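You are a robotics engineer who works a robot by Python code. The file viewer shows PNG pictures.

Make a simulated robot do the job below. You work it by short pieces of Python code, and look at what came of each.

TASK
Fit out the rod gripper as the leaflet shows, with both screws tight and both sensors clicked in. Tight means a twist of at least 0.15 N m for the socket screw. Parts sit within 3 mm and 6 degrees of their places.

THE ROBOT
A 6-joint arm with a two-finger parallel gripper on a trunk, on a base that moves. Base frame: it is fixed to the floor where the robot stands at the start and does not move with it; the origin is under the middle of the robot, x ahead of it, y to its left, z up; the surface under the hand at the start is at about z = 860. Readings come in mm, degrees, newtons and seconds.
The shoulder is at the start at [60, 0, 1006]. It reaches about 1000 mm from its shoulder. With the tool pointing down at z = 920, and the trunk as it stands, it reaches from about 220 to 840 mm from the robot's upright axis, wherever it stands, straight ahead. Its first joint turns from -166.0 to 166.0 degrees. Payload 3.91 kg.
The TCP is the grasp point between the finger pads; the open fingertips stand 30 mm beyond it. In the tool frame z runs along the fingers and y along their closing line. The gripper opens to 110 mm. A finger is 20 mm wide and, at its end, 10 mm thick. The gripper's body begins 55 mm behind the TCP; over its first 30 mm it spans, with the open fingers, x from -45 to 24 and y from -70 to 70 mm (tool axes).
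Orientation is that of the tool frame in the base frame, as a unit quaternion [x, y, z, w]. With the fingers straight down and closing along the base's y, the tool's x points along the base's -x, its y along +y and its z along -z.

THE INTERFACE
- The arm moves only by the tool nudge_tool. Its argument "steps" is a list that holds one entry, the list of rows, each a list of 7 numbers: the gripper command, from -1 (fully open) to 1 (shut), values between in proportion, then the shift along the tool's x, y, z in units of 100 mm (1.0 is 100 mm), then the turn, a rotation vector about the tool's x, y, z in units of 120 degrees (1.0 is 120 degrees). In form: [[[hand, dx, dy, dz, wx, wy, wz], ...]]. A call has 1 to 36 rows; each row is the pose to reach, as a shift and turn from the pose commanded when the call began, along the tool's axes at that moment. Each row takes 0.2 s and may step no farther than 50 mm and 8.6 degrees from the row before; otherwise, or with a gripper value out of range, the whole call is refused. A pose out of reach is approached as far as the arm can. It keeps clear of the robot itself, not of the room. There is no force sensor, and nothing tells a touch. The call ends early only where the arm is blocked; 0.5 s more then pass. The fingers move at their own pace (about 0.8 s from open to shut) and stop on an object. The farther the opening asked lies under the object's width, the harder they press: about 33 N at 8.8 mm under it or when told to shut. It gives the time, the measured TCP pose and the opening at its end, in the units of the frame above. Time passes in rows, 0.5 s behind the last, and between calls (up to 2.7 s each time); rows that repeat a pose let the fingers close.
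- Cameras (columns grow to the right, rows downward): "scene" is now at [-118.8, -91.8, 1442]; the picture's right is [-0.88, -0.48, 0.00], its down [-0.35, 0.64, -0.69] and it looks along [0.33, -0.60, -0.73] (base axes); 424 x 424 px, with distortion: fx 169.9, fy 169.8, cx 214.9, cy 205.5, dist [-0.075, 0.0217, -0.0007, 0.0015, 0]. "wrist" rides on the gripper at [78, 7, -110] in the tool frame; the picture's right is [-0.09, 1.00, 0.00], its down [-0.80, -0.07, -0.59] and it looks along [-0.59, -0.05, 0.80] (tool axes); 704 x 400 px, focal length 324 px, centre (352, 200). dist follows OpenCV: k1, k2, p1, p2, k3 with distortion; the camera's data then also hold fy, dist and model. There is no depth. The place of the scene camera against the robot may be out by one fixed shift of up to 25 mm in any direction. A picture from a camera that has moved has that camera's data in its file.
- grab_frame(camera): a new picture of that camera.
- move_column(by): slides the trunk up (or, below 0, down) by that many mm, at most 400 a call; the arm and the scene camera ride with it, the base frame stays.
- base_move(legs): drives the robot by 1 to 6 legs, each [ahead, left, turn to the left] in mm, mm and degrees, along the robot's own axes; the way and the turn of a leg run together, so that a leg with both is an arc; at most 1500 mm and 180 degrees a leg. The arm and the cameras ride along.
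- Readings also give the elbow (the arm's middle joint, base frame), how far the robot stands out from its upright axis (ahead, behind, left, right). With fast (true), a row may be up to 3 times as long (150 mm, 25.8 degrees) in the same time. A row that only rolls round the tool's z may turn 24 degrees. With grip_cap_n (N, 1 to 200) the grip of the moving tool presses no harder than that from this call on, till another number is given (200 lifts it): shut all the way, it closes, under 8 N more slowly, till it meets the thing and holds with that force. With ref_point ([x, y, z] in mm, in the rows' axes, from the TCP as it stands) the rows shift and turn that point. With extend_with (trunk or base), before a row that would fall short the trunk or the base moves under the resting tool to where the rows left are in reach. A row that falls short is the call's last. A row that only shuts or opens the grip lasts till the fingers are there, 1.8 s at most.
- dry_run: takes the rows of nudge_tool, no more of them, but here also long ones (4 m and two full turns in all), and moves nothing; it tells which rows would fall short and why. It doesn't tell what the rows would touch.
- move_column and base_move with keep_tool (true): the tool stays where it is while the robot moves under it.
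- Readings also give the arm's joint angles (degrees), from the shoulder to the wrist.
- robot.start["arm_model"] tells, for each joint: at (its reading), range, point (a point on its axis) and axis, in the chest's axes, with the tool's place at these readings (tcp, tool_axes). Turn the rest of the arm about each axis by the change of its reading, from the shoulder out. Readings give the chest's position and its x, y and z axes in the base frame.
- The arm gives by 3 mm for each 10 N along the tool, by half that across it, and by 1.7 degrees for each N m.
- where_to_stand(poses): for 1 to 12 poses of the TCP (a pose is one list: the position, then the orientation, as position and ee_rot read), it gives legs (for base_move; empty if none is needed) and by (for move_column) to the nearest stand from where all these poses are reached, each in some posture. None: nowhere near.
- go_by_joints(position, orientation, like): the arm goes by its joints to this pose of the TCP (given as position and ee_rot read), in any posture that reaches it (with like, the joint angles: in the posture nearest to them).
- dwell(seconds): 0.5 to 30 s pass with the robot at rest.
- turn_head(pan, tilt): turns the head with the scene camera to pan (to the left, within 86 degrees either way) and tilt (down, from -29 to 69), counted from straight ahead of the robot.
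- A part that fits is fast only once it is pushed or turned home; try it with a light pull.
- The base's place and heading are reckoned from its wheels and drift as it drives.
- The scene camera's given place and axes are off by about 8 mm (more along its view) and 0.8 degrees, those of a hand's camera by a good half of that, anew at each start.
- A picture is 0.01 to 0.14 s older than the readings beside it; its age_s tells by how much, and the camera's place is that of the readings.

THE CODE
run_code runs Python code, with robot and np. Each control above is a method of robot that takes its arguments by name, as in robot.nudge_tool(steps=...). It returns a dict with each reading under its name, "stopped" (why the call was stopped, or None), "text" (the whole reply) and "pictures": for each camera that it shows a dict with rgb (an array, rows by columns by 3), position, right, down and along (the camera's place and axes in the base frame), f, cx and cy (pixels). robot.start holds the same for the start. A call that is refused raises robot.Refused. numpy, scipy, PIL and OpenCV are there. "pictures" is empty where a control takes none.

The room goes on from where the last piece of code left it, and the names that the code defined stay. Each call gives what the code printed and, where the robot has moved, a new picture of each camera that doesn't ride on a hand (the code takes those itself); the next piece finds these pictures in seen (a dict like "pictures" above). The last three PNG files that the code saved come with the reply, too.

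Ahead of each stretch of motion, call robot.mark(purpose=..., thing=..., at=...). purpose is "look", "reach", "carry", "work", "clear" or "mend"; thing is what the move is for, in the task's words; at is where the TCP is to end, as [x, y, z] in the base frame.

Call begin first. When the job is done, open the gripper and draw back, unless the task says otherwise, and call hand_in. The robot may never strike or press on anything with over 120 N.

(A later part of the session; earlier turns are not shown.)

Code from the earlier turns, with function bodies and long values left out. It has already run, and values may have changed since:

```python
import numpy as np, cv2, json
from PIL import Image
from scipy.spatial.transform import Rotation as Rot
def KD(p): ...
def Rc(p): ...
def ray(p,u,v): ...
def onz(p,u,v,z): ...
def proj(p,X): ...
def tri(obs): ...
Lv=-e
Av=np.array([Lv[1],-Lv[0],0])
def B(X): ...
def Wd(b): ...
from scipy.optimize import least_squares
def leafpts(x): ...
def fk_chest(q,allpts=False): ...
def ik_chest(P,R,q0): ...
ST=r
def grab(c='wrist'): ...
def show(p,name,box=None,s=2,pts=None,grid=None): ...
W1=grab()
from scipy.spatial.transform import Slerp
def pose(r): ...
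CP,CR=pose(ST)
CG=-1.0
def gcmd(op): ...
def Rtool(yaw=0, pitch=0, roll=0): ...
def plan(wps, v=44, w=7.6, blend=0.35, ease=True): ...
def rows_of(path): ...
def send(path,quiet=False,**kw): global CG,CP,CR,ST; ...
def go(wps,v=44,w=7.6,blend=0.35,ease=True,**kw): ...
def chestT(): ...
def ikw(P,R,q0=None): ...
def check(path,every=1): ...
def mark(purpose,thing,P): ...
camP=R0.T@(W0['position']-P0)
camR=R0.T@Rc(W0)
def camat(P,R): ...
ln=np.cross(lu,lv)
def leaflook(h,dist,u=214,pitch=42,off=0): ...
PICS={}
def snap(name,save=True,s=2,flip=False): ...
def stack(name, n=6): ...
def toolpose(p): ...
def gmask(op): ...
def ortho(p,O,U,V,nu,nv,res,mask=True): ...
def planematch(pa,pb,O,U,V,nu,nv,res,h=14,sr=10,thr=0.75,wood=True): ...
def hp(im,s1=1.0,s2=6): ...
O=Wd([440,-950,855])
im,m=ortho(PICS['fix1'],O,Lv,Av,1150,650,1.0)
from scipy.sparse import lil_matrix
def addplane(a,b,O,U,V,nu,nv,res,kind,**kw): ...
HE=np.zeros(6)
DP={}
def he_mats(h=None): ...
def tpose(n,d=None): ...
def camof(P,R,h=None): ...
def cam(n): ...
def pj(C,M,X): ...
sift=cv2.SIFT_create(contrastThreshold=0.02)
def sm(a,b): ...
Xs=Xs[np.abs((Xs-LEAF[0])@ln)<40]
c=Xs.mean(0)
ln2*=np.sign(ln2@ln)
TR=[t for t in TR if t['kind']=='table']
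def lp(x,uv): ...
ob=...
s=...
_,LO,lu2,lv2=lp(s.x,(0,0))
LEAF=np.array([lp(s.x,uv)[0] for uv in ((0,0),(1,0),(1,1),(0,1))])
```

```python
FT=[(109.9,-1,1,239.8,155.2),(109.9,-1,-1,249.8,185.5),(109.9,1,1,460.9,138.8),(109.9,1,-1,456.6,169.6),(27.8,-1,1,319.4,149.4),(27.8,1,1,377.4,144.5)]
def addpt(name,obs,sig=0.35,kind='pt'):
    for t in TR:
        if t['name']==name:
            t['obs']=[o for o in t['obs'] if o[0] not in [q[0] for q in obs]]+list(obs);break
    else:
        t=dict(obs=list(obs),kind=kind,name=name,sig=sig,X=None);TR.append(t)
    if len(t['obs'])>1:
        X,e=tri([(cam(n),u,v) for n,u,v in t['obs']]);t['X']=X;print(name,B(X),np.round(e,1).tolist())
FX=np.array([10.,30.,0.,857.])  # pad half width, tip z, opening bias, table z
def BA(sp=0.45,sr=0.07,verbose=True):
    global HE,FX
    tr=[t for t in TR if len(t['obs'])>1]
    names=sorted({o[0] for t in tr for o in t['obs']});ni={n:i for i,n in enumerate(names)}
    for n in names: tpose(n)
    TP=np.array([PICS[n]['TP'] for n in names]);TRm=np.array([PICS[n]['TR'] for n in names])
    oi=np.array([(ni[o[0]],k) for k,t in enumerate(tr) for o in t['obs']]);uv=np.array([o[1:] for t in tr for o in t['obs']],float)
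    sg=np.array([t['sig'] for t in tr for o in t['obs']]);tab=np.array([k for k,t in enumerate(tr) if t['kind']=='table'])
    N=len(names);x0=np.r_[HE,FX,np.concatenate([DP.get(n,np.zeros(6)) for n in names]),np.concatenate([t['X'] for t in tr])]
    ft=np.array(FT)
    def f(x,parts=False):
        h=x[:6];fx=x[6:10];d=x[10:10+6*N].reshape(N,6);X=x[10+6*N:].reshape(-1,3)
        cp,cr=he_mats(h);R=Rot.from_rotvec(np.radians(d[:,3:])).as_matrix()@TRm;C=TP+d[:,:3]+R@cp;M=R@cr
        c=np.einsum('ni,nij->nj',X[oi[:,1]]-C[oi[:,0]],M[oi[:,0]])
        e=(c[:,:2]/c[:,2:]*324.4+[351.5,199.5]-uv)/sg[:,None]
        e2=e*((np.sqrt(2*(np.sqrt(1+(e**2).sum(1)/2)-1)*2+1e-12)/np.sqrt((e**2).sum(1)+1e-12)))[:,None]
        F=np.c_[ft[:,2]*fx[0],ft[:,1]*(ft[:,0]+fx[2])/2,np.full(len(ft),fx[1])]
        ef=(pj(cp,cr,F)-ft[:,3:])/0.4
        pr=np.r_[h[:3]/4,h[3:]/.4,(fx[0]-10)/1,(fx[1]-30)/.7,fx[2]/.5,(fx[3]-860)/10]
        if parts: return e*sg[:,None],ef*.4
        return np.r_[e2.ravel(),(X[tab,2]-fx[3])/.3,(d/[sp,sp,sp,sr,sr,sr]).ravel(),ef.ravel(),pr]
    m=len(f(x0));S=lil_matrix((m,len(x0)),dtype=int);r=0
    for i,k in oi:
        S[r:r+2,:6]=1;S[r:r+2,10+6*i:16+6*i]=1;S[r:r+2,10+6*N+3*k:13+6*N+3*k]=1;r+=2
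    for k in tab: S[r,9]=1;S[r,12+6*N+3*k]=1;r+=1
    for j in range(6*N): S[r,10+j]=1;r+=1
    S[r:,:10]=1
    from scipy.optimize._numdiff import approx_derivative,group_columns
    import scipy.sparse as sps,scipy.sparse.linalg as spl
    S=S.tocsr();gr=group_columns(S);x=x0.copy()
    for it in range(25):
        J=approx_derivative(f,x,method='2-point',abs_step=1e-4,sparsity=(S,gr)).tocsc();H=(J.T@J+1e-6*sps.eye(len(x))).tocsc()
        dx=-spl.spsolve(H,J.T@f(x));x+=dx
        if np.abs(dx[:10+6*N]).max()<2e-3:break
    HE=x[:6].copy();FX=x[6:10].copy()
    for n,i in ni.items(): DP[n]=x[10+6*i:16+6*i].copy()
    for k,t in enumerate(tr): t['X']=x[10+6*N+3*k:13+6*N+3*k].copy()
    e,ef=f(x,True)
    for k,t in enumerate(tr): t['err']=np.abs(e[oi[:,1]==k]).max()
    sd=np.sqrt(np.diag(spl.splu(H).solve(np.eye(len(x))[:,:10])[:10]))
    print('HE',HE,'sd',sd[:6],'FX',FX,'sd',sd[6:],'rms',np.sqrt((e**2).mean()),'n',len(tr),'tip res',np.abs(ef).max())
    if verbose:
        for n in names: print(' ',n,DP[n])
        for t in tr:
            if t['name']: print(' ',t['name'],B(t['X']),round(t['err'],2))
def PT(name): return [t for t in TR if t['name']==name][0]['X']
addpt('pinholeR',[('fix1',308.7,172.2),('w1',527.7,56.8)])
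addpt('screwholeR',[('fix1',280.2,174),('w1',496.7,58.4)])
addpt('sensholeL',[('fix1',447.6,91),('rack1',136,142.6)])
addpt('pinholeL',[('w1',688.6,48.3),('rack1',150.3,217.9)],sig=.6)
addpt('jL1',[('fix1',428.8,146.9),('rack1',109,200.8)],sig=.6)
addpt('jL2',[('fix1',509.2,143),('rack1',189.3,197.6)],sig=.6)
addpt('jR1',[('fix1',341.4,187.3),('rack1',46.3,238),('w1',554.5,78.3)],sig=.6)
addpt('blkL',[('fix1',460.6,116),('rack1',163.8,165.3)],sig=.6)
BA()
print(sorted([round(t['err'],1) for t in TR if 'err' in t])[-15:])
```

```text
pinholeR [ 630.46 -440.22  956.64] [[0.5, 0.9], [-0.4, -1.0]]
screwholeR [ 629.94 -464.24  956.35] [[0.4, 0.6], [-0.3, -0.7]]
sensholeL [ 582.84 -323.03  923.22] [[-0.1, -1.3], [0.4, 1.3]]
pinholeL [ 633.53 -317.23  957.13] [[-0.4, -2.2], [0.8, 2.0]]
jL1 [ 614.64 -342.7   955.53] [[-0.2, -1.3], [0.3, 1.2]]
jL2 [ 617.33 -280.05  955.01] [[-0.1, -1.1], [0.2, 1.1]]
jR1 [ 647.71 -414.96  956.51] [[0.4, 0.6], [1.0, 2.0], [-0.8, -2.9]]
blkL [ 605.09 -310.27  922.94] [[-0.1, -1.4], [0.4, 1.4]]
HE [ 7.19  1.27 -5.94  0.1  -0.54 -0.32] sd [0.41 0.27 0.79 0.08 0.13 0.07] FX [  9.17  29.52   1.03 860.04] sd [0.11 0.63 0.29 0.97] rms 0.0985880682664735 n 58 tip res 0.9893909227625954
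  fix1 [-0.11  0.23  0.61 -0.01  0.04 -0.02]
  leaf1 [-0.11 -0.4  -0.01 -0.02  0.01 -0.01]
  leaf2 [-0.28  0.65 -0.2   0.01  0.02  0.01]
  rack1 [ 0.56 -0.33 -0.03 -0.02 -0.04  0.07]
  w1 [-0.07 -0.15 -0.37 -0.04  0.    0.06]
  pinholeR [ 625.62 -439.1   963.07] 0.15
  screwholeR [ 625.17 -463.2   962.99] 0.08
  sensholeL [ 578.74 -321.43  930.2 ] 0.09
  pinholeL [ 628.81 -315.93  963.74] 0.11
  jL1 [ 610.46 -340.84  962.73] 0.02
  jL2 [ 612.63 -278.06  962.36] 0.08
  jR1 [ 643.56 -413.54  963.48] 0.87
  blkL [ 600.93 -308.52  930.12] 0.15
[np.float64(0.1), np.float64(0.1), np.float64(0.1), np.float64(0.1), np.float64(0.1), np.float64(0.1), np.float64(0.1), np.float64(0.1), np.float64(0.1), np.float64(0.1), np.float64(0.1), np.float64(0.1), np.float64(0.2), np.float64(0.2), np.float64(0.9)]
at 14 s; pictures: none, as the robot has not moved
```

```python
c=cam('rack1')
for z in (885,890,895,900): print(z,B(onz(c,514.3,95.3,z)),B(onz(c,564.7,92.2,z)),B(onz(c,506.6,89,z-20)))
X=onz(c,514.3,95.3,895)
P=X+[0,0,75]
print(B(P))
mark('reach','dowel pin',X+[0,0,18])
r=go([(P,Rtool(0),gcmd(28))])
p=snap('pin1a');p=stack('pin1a',4)
```

```text
885 [581.83 -10.2  885.  ] [582.57  32.16 885.  ] [583.08  -8.97 865.  ]
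890 [579.9  -12.58 890.  ] [580.62  29.02 890.  ] [581.25 -11.21 870.  ]
895 [577.97 -14.95 895.  ] [578.68  25.88 895.  ] [579.43 -13.44 875.  ]
900 [576.04 -17.32 900.  ] [576.73  22.75 900.  ] [577.61 -15.68 880.  ]
[577.97 -14.95 970.  ]
t 16.0 at [577.89 -15.08 971.  ] err [-0.08 -0.13  1.  ] rot err [0.11 0.04 0.11] open 27.8 q [-56.8, 45.7, 0.0, 63.3, 0.1, 70.9, 57.1] stopped None
at 16 s; pictures: scene, pin1a.png
```

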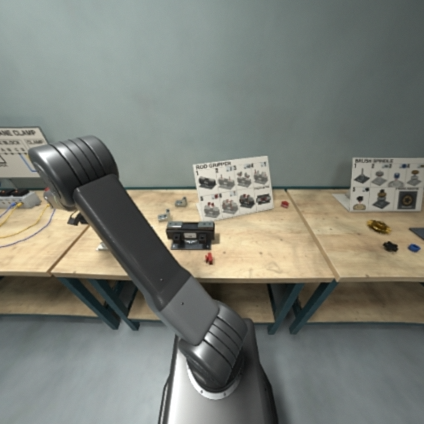

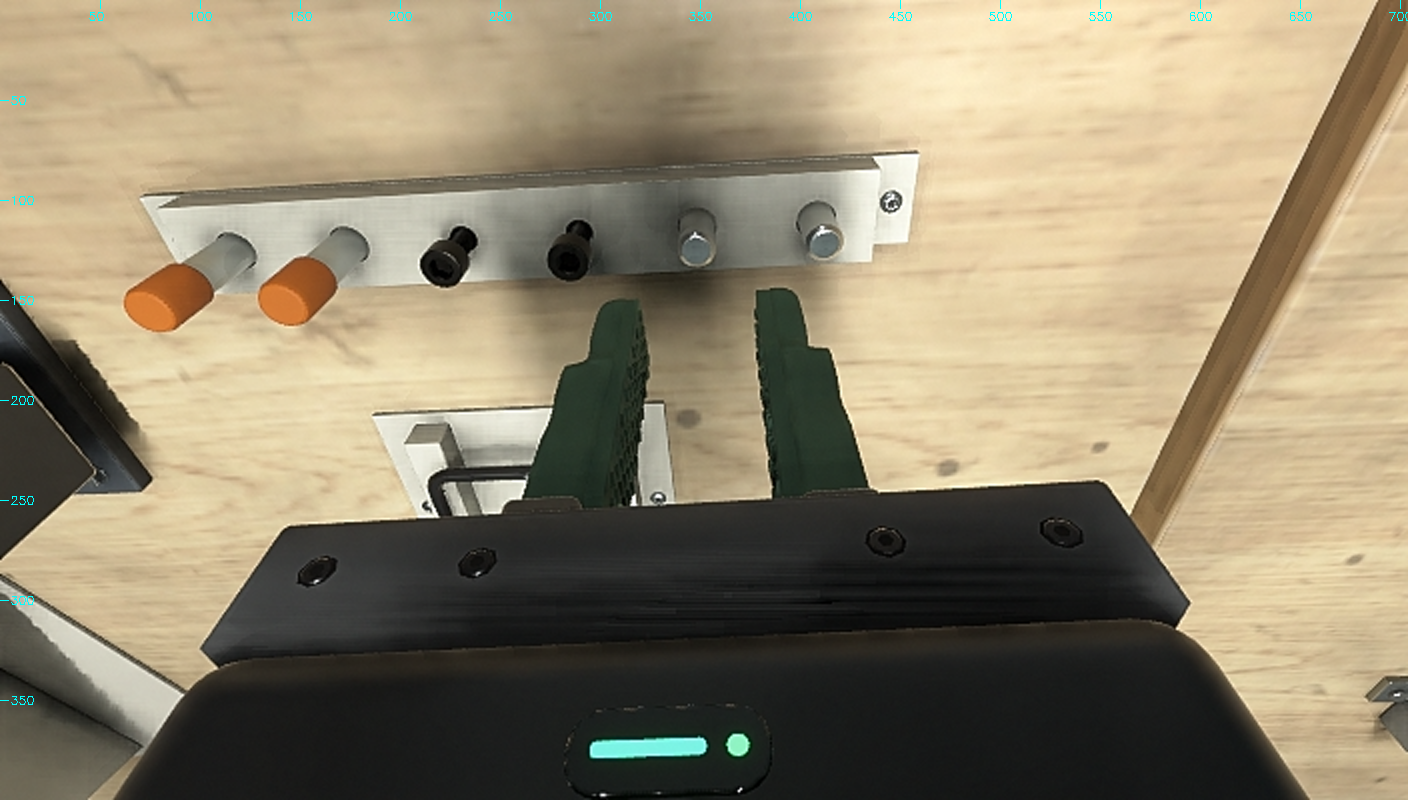

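```python
show(PICS['pin1a'],'a.png',box=(330,70,470,140),s=10,grid=10)
show(PICS['pin1a'],'b.png',box=(55,90,305,170),s=6,grid=10)
show(PICS['rack1'],'c.png',box=(275,65,435,135),s=9,grid=10)
```

```text
at 16 s; pictures: a.png, b.png, c.png
```

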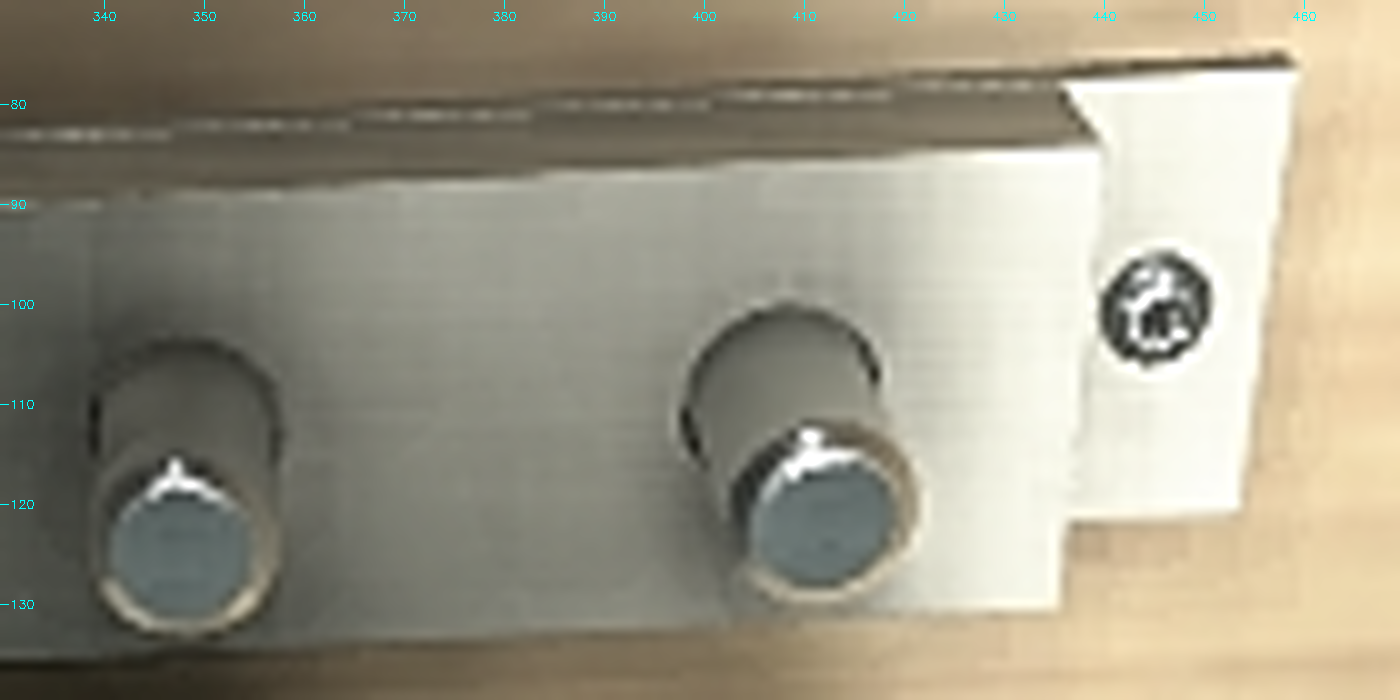

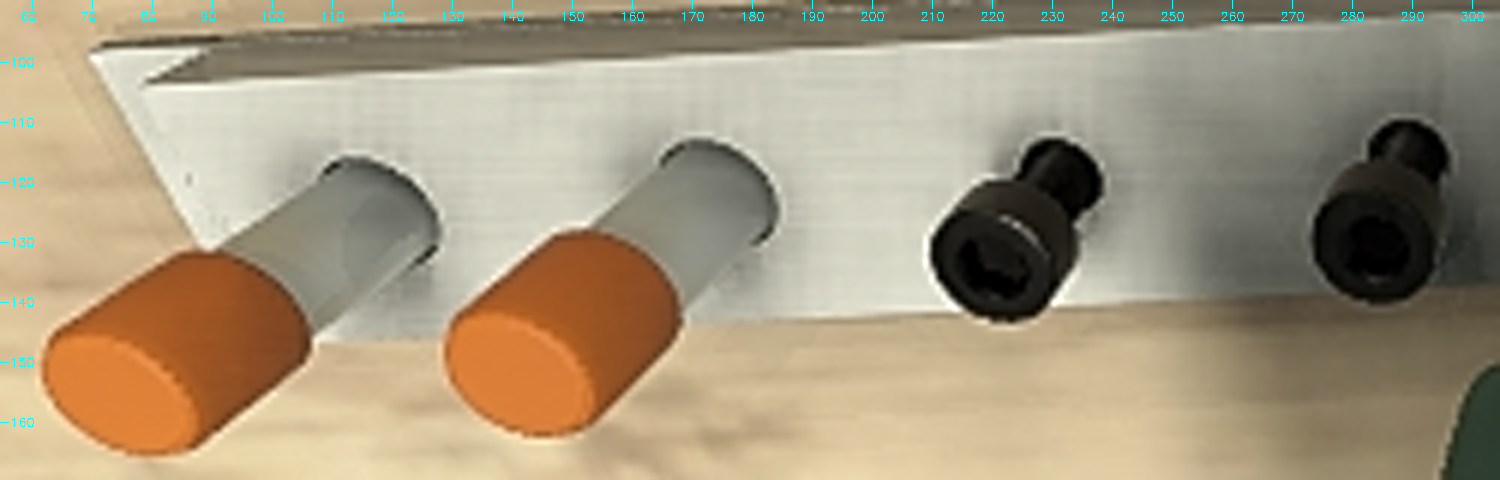

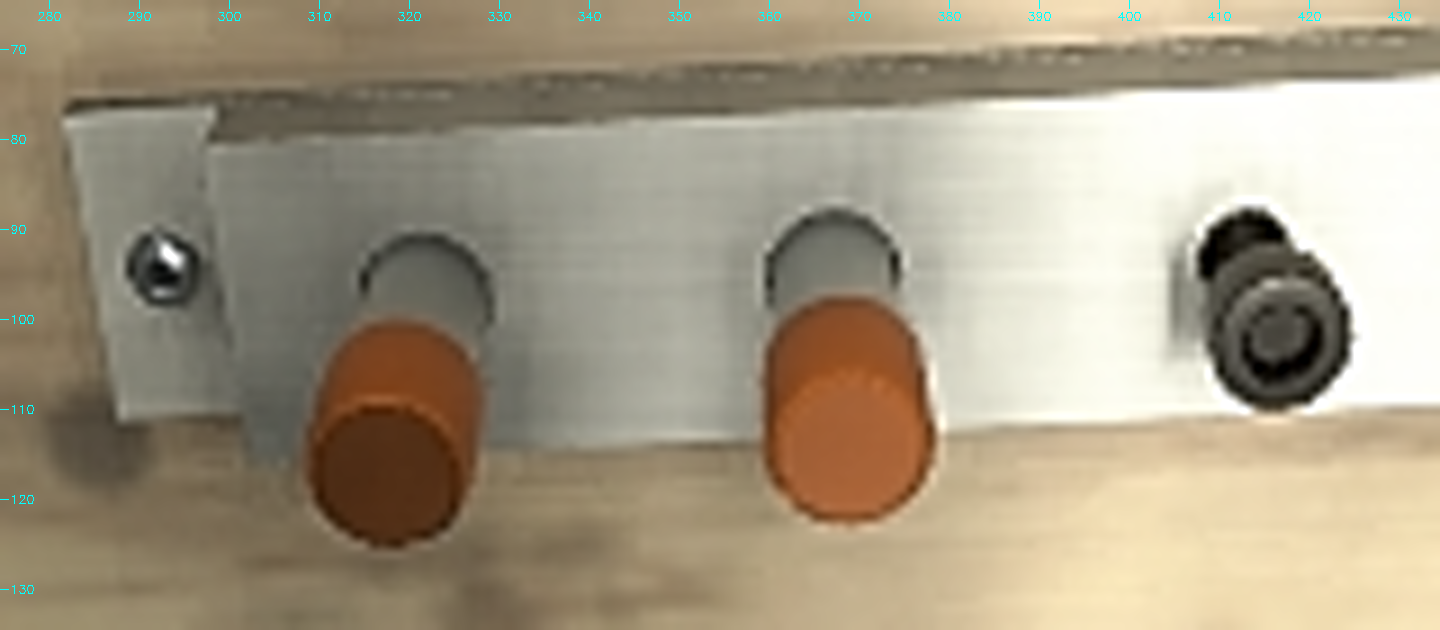

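```python
def Z(x0,y0,s): return lambda X,Y:(x0+(X+.5)/s-.5,y0+(Y+.5)/s-.5)
za=Z(330,70,10);zb=Z(55,90,6);zc=Z(275,65,9);zr=Z(400,55,7)
def table(a,b,thr=.7,res=1.0):
    n=len(addplane(a,b,Wd([440,-950,860]),Lv,Av,int(1250/res),int(650/res),res,'table',thr=thr,sr=7));print(a,b,n)
table('pin1a','rack1');table('pin1a','fix1');table('fix1','rack1')
addpt('pinA',[('pin1a',*za(180,555)),('rack1',*zr(804,289))])
addpt('pinB',[('pin1a',*za(822,527)),('rack1',*zr(1158,267))])
addpt('rk1',[('pin1a',*za(1103,146)),('rack1',*zr(1275,67))],sig=.5)
addpt('rk2',[('pin1a',*za(1058,609)),('rack1',*zr(1196,334))],sig=.5)
addpt('rk3',[('pin1a',*zb(143,86)),('rack1',*zc(205,145))],sig=.5)
addpt('rk4',[('pin1a',*zb(90,52)),('rack1',*zc(63,116))],sig=.5)
addpt('sens1',[('pin1a',*zb(120,393)),('rack1',*zc(387,478))],sig=.5)
addpt('sens2',[('pin1a',*zb(518,374)),('rack1',*zc(850,448))],sig=.5)
addpt('scr1',[('pin1a',*zb(995,267)),('rack1',*zc(1279,342))],sig=.5)
addpt('scr2',[('pin1a',*zb(1377,248)),('rack1',*zr(468,315))],sig=.5)
BA()
def circ(C,r,n=24,R=np.eye(3)):
    t=np.linspace(0,2*np.pi,n,endpoint=False);return np.array(C)+r*np.c_[np.cos(t),np.sin(t),0*t]@R.T
c=cam('pin1a');zt=(PT('rk1')[2]+PT('rk2')[2]+PT('rk3')[2])/3
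A=PT('pinA');Bq=PT('pinB')
show(PICS['pin1a'],'a.png',box=(330,70,470,140),s=10,grid=10,pts=proj(c,np.vstack([circ([A[0],A[1],zt],6),circ([Bq[0],Bq[1],zt],6),circ(A,4.5),circ(Bq,4.5)])))
```

```text
pin1a rack1 17
pin1a fix1 5
fix1 rack1 6
pinA [577.57 -16.13 898.11] [[-0.1, -0.5], [0.0, 0.4]]
pinB [577.74  23.26 900.12] [[-0.1, -0.9], [0.0, 0.7]]
rk1 [563.31  44.   877.32] [[-0.1, -1.2], [-0.1, 0.9]]
rk2 [594.02  42.66 880.93] [[-0.1, -0.4], [0.0, 0.3]]
rk3 [ 557.92 -195.95  875.21] [[-0.3, -0.8], [0.1, 0.6]]
rk4 [ 557.86 -212.31  861.22] [[-0.2, -0.6], [0.1, 0.4]]
sens1 [ 574.26 -176.89  919.43] [[-0.0, -0.1], [0.0, 0.1]]
sens2 [ 574.8  -136.39  920.03] [[-0.2, -0.5], [0.1, 0.4]]
scr1 [576.23 -96.19 899.9 ] [[-0.2, -0.7], [0.1, 0.6]]
scr2 [576.92 -55.71 900.48] [[-0.2, -1.0], [0.1, 0.7]]
HE [ 6.61  1.55 -6.79  0.15 -0.28 -0.23] sd [0.35 0.21 0.73 0.06 0.09 0.06] FX [  9.15  29.23   1.13 860.07] sd [0.11 0.62 0.29 0.81] rms 0.21427682601287867 n 96 tip res 0.9030051311018212
  fix1 [-0.09  0.05  0.67 -0.02 -0.   -0.01]
  leaf1 [-0.07 -0.43 -0.02 -0.03  0.   -0.01]
  leaf2 [-0.5   0.78 -0.28  0.01  0.04  0.02]
  pin1a [-0.72  0.31  0.76  0.1  -0.01 -0.  ]
  rack1 [ 1.42 -0.37 -0.8  -0.1   0.01  0.01]
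  w1 [-0.04 -0.32 -0.33 -0.05 -0.    0.08]
  pinholeR [ 625.25 -439.29  963.43] 0.17
  screwholeR [ 624.77 -463.39  963.36] 0.06
  sensholeL [ 578.65 -321.41  930.  ] 0.09
  pinholeL [ 628.73 -315.73  963.59] 0.12
  jL1 [ 610.55 -340.89  962.43] 0.02
  jL2 [ 612.8  -277.96  962.02] 0.04
  jR1 [ 643.38 -413.62  963.37] 0.84
  blkL [ 600.88 -308.52  929.84] 0.17
  pinA [577.49 -16.28 897.8 ] 0.05
  pinB [578.21  23.62 898.91] 0.44
  rk1 [563.74  44.75 875.55] 0.49
  rk2 [594.77  43.4  878.8 ] 0.01
  rk3 [ 556.67 -195.38  877.27] 0.01
  rk4 [ 556.46 -211.63  863.39] 0.18
  sens1 [ 572.96 -176.37  921.34] 0.57
  sens2 [ 573.81 -136.27  921.61] 0.1
  scr1 [575.47 -96.37 901.01] 0.1
  scr2 [576.5  -55.98 901.04] 0.36
at 16 s; pictures: a.png
```

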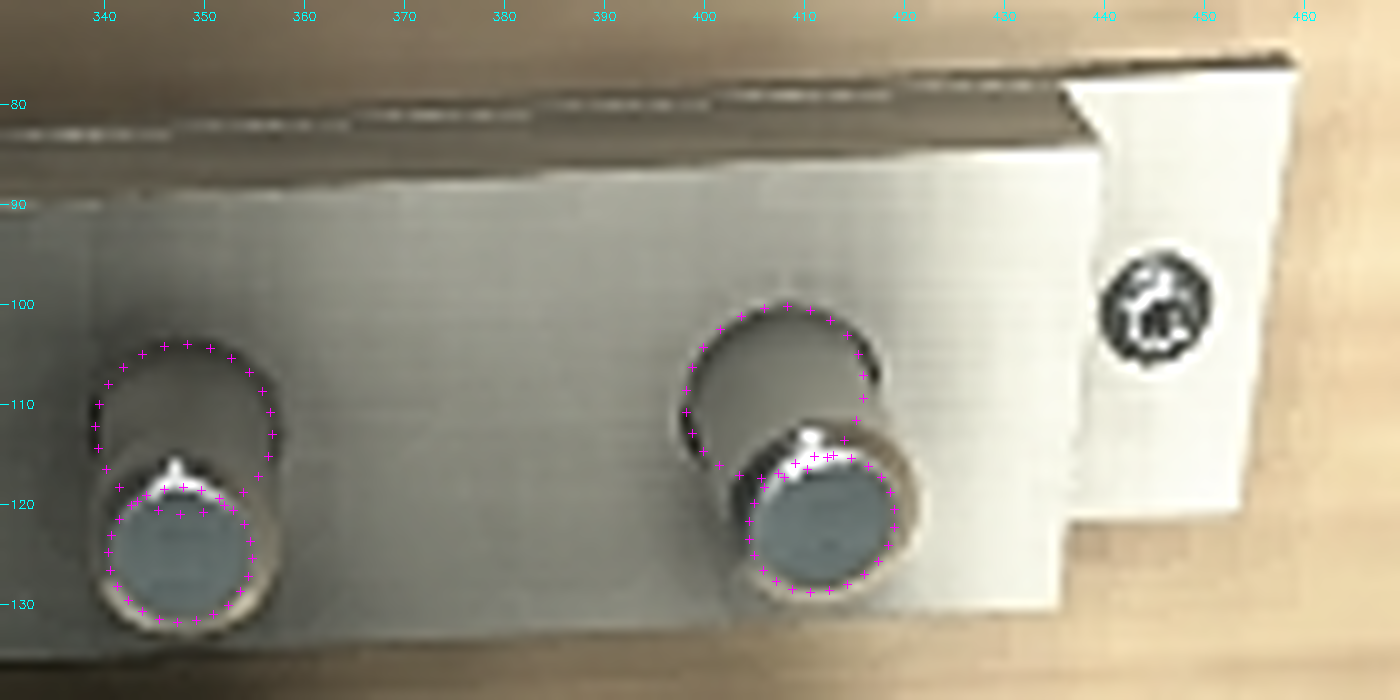

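```python
def offs(n):
    # true minus commanded at picture n
    P,R=tpose(n);p=PICS[n]
    return P-p['CP'],Rot.from_matrix(R@p['CR'].T).as_rotvec()
for n in ('fix1','rack1','pin1a'): print(n,B(offs(n)[0]),B(np.degrees(offs(n)[1])))
A=PT('pinA').copy()
o=offs('pin1a')[0]
P=np.array([A[0],A[1],886.5+29.5])-o*[1,1,1]
r=go([(P,Rtool(0),gcmd(22))],v=25)
p=snap('pin1b',save=False);p=stack('pin1b',3)
table('pin1b','pin1a',res=.7);table('pin1b','rack1')
c=cam('pin1b')
show(p,'a.png',box=(270,120,430,230),s=8,grid=10,pts=proj(c,np.vstack([circ([A[0],A[1],877.2],6.5),circ(A,4.5)])))
P,R=tpose('pin1b');print(R.T@(A-P))
```

```text
fix1 [0.41 0.25 1.63] [ 0.24 -0.   -0.12]
rack1 [0.81 0.73 0.43] [ 0.08 -0.    0.05]
pin1a [0.58 0.21 2.3 ] [0.19 0.02 0.07]
t 17.1 at [575.76 -17.73 915.3 ] err [-1.14 -1.24  1.6 ] rot err [0.   0.   0.11] open 37.0 q [-56.9, 49.2, 0.0, 67.0, 0.0, 63.7, 57.2] stopped None
pin1b pin1a 43
pin1b rack1 14
[ 0.42  1.26 18.26]
at 17 s; pictures: scene, a.png
```

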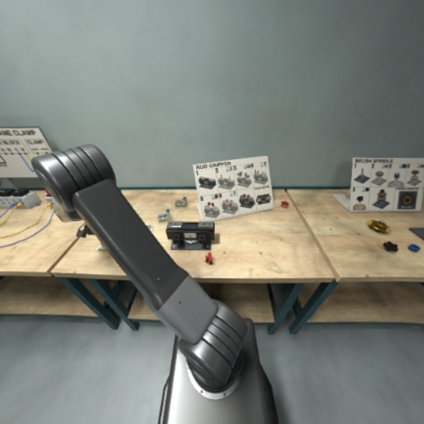

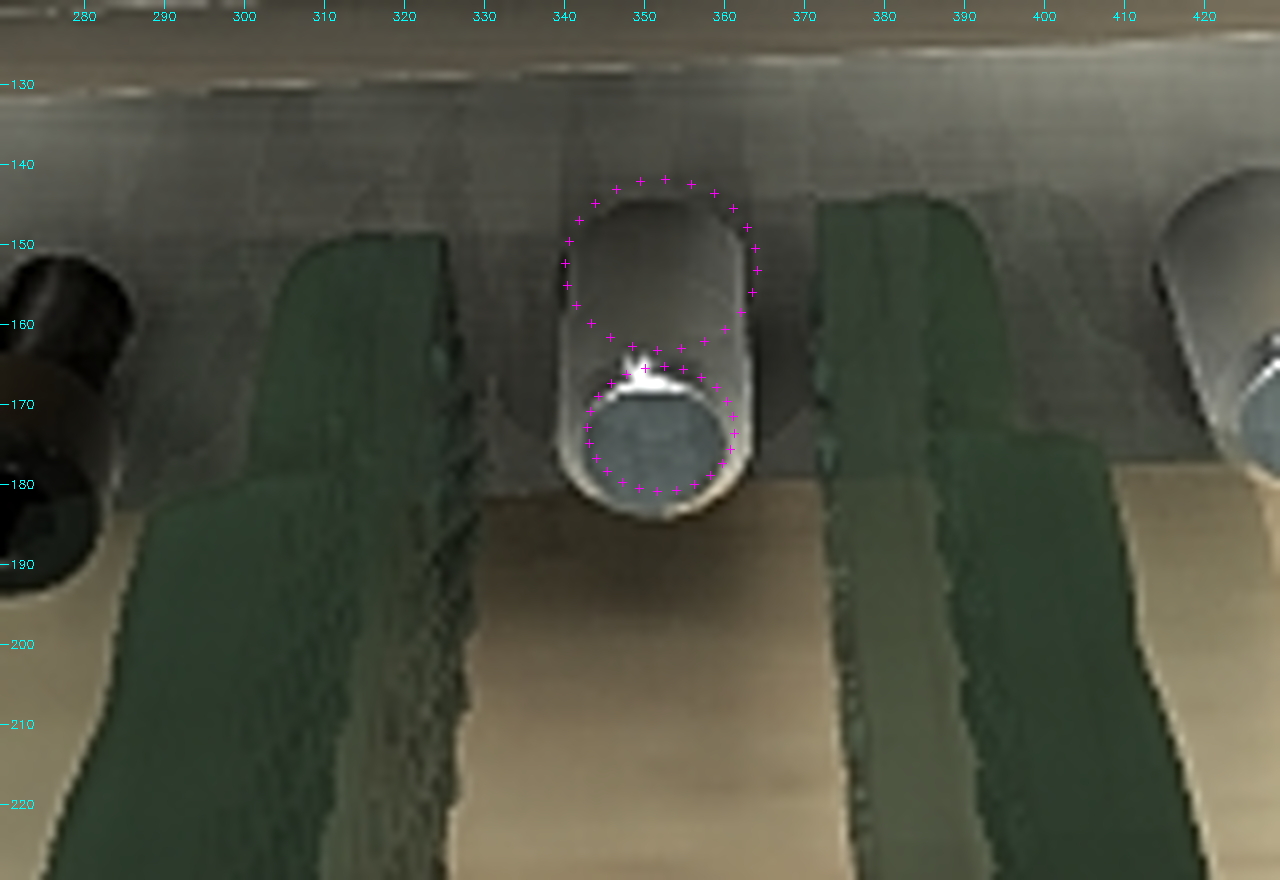

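```python
_plan0=plan
def plan(wps,v=44,w=7.6,blend=0.35,ease=True):
    # grip commands change in one step, at the start of their segment
    Ps=[CP]+[np.array(x[0],float) for x in wps];Rs=[CR]+[x[1] for x in wps];Gs=[CG]+[x[2] for x in wps]
    T=[0]
    for i in range(1,len(Ps)):
        vv=wps[i-1][3] if len(wps[i-1])>3 else v
        ang=np.degrees(Rot.from_matrix(Rs[i-1].T@Rs[i]).magnitude())
        T.append(T[-1]+max(np.linalg.norm(Ps[i]-Ps[i-1])/vv,ang/w,0.3))
    T=np.array(T);Ps=np.array(Ps);sl=Slerp(T,Rot.from_matrix(np.array(Rs)))
    tot=T[-1]
    ra=1.5 if ease and tot>2.0 else 0
    n=int(np.ceil(tot+ra-1e-6)); out=[]
    for k in range(1,n+1):
        t=k/n*(tot+ra)
        if ra: s=t*t/(2*ra) if t<ra else (tot-(tot+ra-t)**2/(2*ra) if t>tot else t-ra/2)
        else: s=t
        s=min(max(s,0),tot); h=min(blend,s,tot-s)
        ss=np.linspace(s-h,s+h,7)
        P=np.array([np.interp(ss,T,Ps[:,j]).mean() for j in range(3)])
        out.append((P,sl(s).as_matrix(),float(Gs[min(max(np.searchsorted(T,s-1e-9),1),len(Gs)-1)])))
    return out
PICS['pin1b']['open']=22
z=Z(270,120,8)
addpt('pinA',[('pin1b',*z(656,443))])
BA()
show(PICS['pin1b'],'a.png',s=2,grid=50)
P,R=tpose('pin1b');print(R.T@(PT('pinA')-P),B(offs('pin1b')[0]))
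```

```text
pinA [577.35 -16.49 898.68] [[-0.4, 0.4], [0.2, 0.2], [0.1, -0.9]]
HE [ 6.48  1.69 -7.02  0.17 -0.22 -0.18] sd [0.34 0.2  0.72 0.05 0.08 0.05] FX [  9.15  29.14   1.17 860.5 ] sd [0.11 0.62 0.29 0.78] rms 0.36576650407690015 n 153 tip res 0.8441127140622484
  fix1 [ 0.01 -0.03  0.73 -0.01 -0.01 -0.01]
  leaf1 [-0.07 -0.45 -0.02 -0.03  0.01 -0.01]
  leaf2 [-0.56  0.82 -0.3   0.01  0.04  0.02]
  pin1a [-0.59 -0.09  0.8   0.07 -0.03 -0.04]
  pin1b [-0.33  0.66 -0.18  0.04  0.06  0.01]
  rack1 [ 1.55 -0.66 -0.73 -0.11 -0.02  0.01]
  w1 [-0.   -0.26 -0.28 -0.04 -0.01  0.09]
  pinholeR [ 625.13 -439.3   963.78] 0.18
  screwholeR [ 624.63 -463.39  963.71] 0.05
  sensholeL [ 578.65 -321.48  930.36] 0.09
  pinholeL [ 628.71 -315.82  963.91] 0.12
  jL1 [ 610.53 -340.97  962.76] 0.02
  jL2 [ 612.84 -278.08  962.32] 0.04
  jR1 [ 643.26 -413.67  963.7 ] 0.85
  blkL [ 600.88 -308.61  930.17] 0.17
  pinA [577.84 -16.39 897.67] 0.26
  pinB [578.47  23.32 899.28] 0.44
  rk1 [564.01  44.42 875.99] 0.51
  rk2 [595.    43.03 879.24] 0.02
  rk3 [ 556.67 -195.48  877.75] 0.05
  rk4 [ 556.44 -211.71  863.92] 0.24
  sens1 [ 573.01 -176.5   921.74] 0.63
  sens2 [ 573.92 -136.44  921.97] 0.14
  scr1 [575.62 -96.57 901.36] 0.07
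  scr2 [576.7  -56.2  901.37] 0.34
[-0.62  0.83 18.2 ] [ 0.28 -0.78  2.17]
at 17 s; pictures: a.png
```

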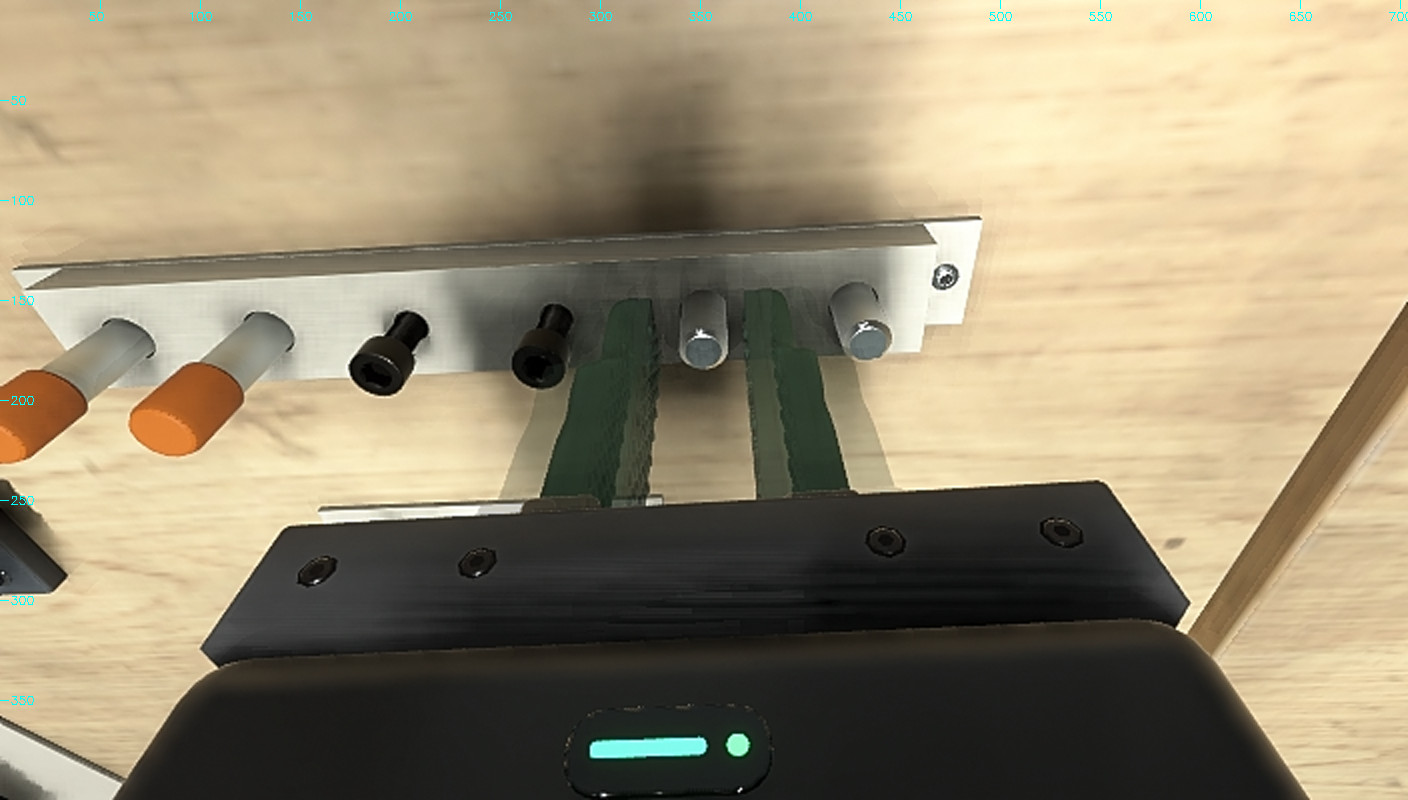

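```python
def snap(name,save=True,s=2,n=4,op=None):
    q=grab()
    for i in range(6):
        p=grab()
        d=np.abs(cv2.GaussianBlur(p['rgb'].astype(np.float32)-q['rgb'],(0,0),1.5)).max()
        if np.allclose(p['position'],q['position']) and d<12: break
        q=p
    ims=[p['rgb'].astype(np.float32)]+[grab()['rgb'].astype(np.float32) for i in range(n-1)]
    p['rgb']=np.clip(np.mean(ims,0).round(),0,255).astype(np.uint8)
    p['P'],p['R']=pose(ST); p['CP'],p['CR']=CP.copy(),CR.copy(); p['open']=ST['opening'] if op is None else op
    PICS[name]=p;DP.pop(name,None)
    if save: show(p,name+'.png',s=s,grid=50)
    return p
p=snap('tmp',save=False);print(B(tpose('tmp')[0]-PICS['pin1b']['TP']))
P=CP+Wd([0.3,0.8,0])
r=send([(P,CR,CG),(P,CR,1.0),(P,CR,1.0),(P,CR,1.0),(P,CR,1.0)])
p=snap('pin1c',save=False)
print(B(offs('pin1c')[0]))
show(p,'a.png',box=(290,125,410,215),s=10,grid=10)
```

```text
[ 0.07 -0.08  0.01]
t 18.6 at [576.86 -15.88 915.  ] err [-0.35 -0.19  1.3 ] rot err [-0.04  0.11  0.11] open 10.5 q [-56.9, 49.3, 0.0, 66.8, -0.1, 63.8, 57.3] stopped None
[-1.19 -0.38  3.18]
at 19 s; pictures: scene, a.png
```

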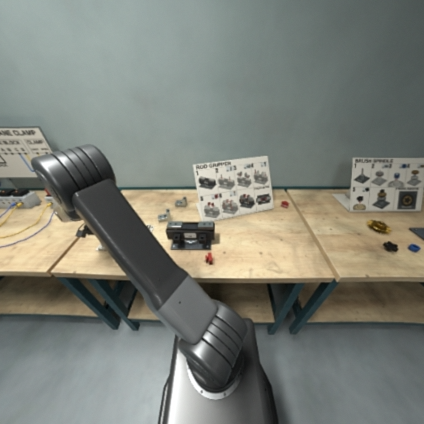

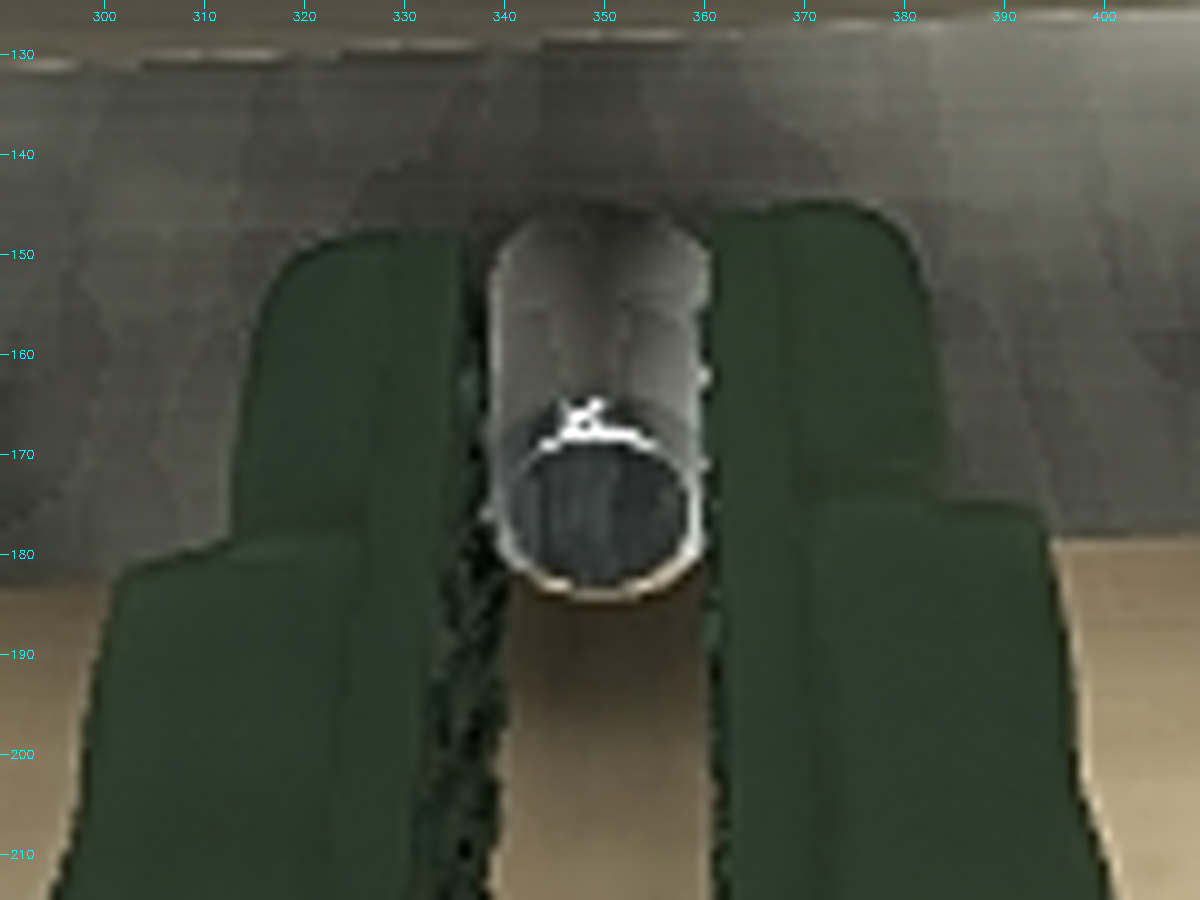

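```python
H=PT('pinholeL').copy()
P=np.array([H[0],H[1],1030])+Wd([-0.6,0,0])
mark('carry','dowel pin',np.array([H[0],H[1],1000]))
r=go([(CP+[0,0,32],CR,1,22),(Wd([600,-130,1020]),CR,1),(Wd([622,-260,1038]),CR,1),(P,CR,1)])
p=snap('pin1d')
show(p,'a.png',box=(280,100,460,200),s=8,grid=10)
```

```text
t 21.4 at [ 628.43 -315.52 1031.7 ] err [0.32 0.3  1.7 ] rot err [-0.11 -0.04  0.11] open 10.5 q [-29.1, 25.3, 0.0, 86.3, -0.1, 68.3, 29.4] stopped None
at 21 s; pictures: scene, pin1d.png, a.png
```

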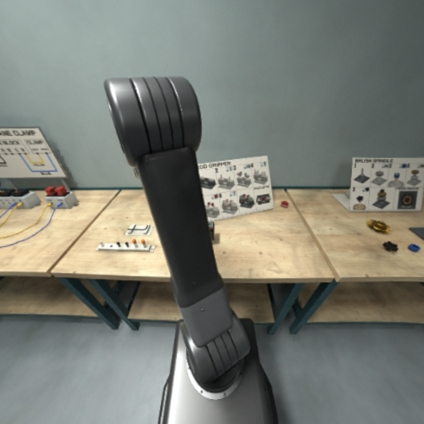

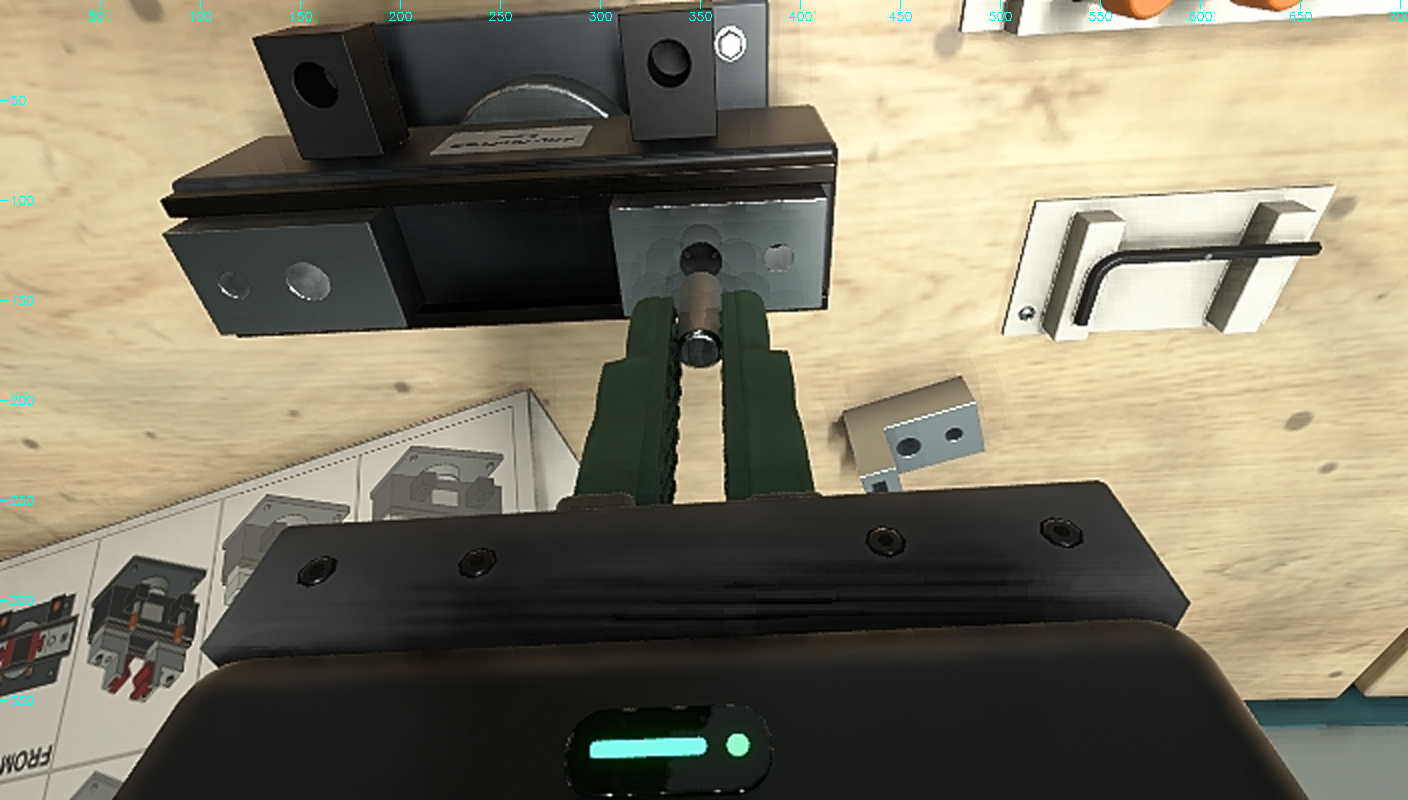

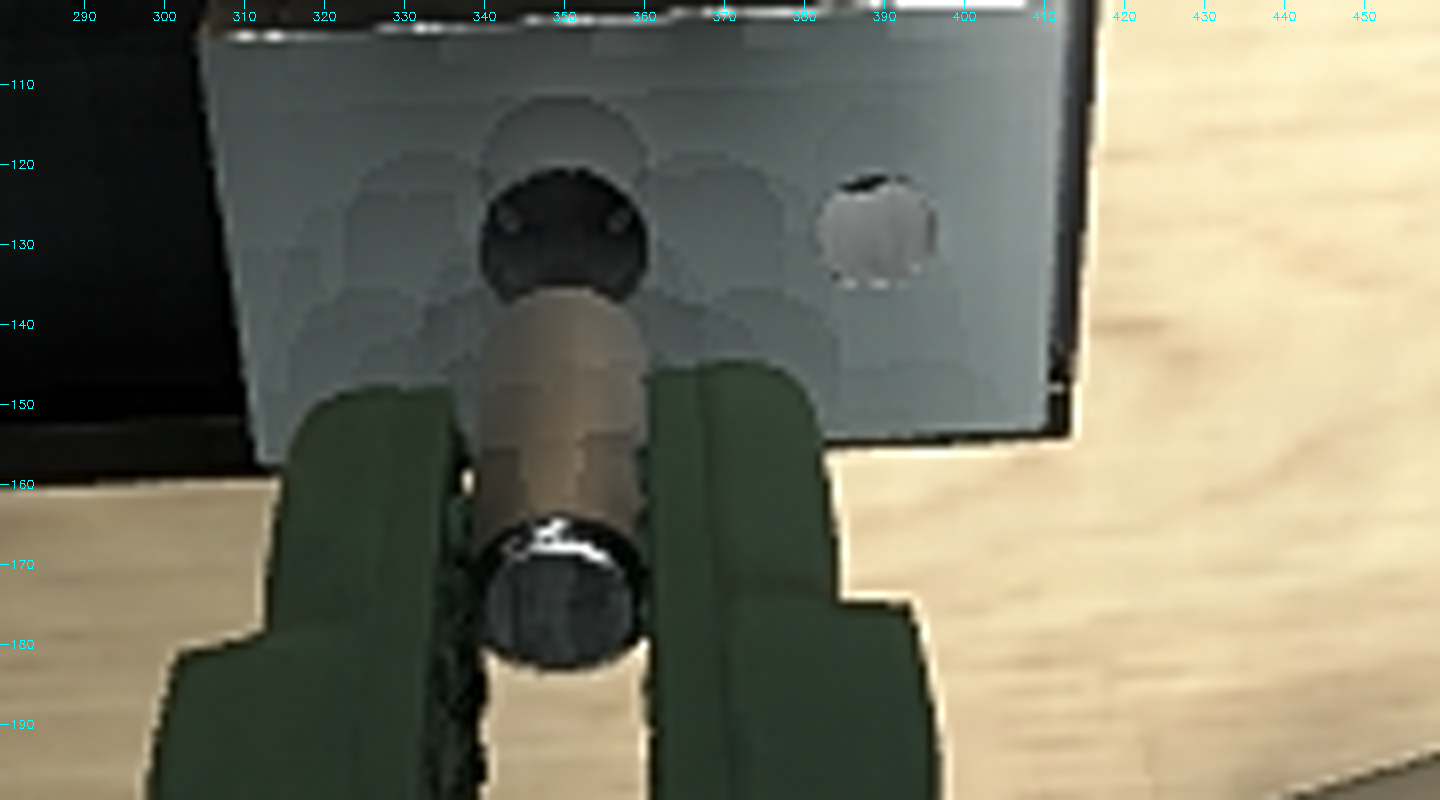

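```python
show(PICS['pin1d'],'a.png',box=(70,0,250,175),s=7,grid=10)
show(PICS['pin1d'],'b.png',box=(290,0,430,170),s=7,grid=10)
show(W1,'c.png',box=(440,0,704,100),s=5,grid=10)
```

```text
at 21 s; pictures: a.png, b.png, c.png
```

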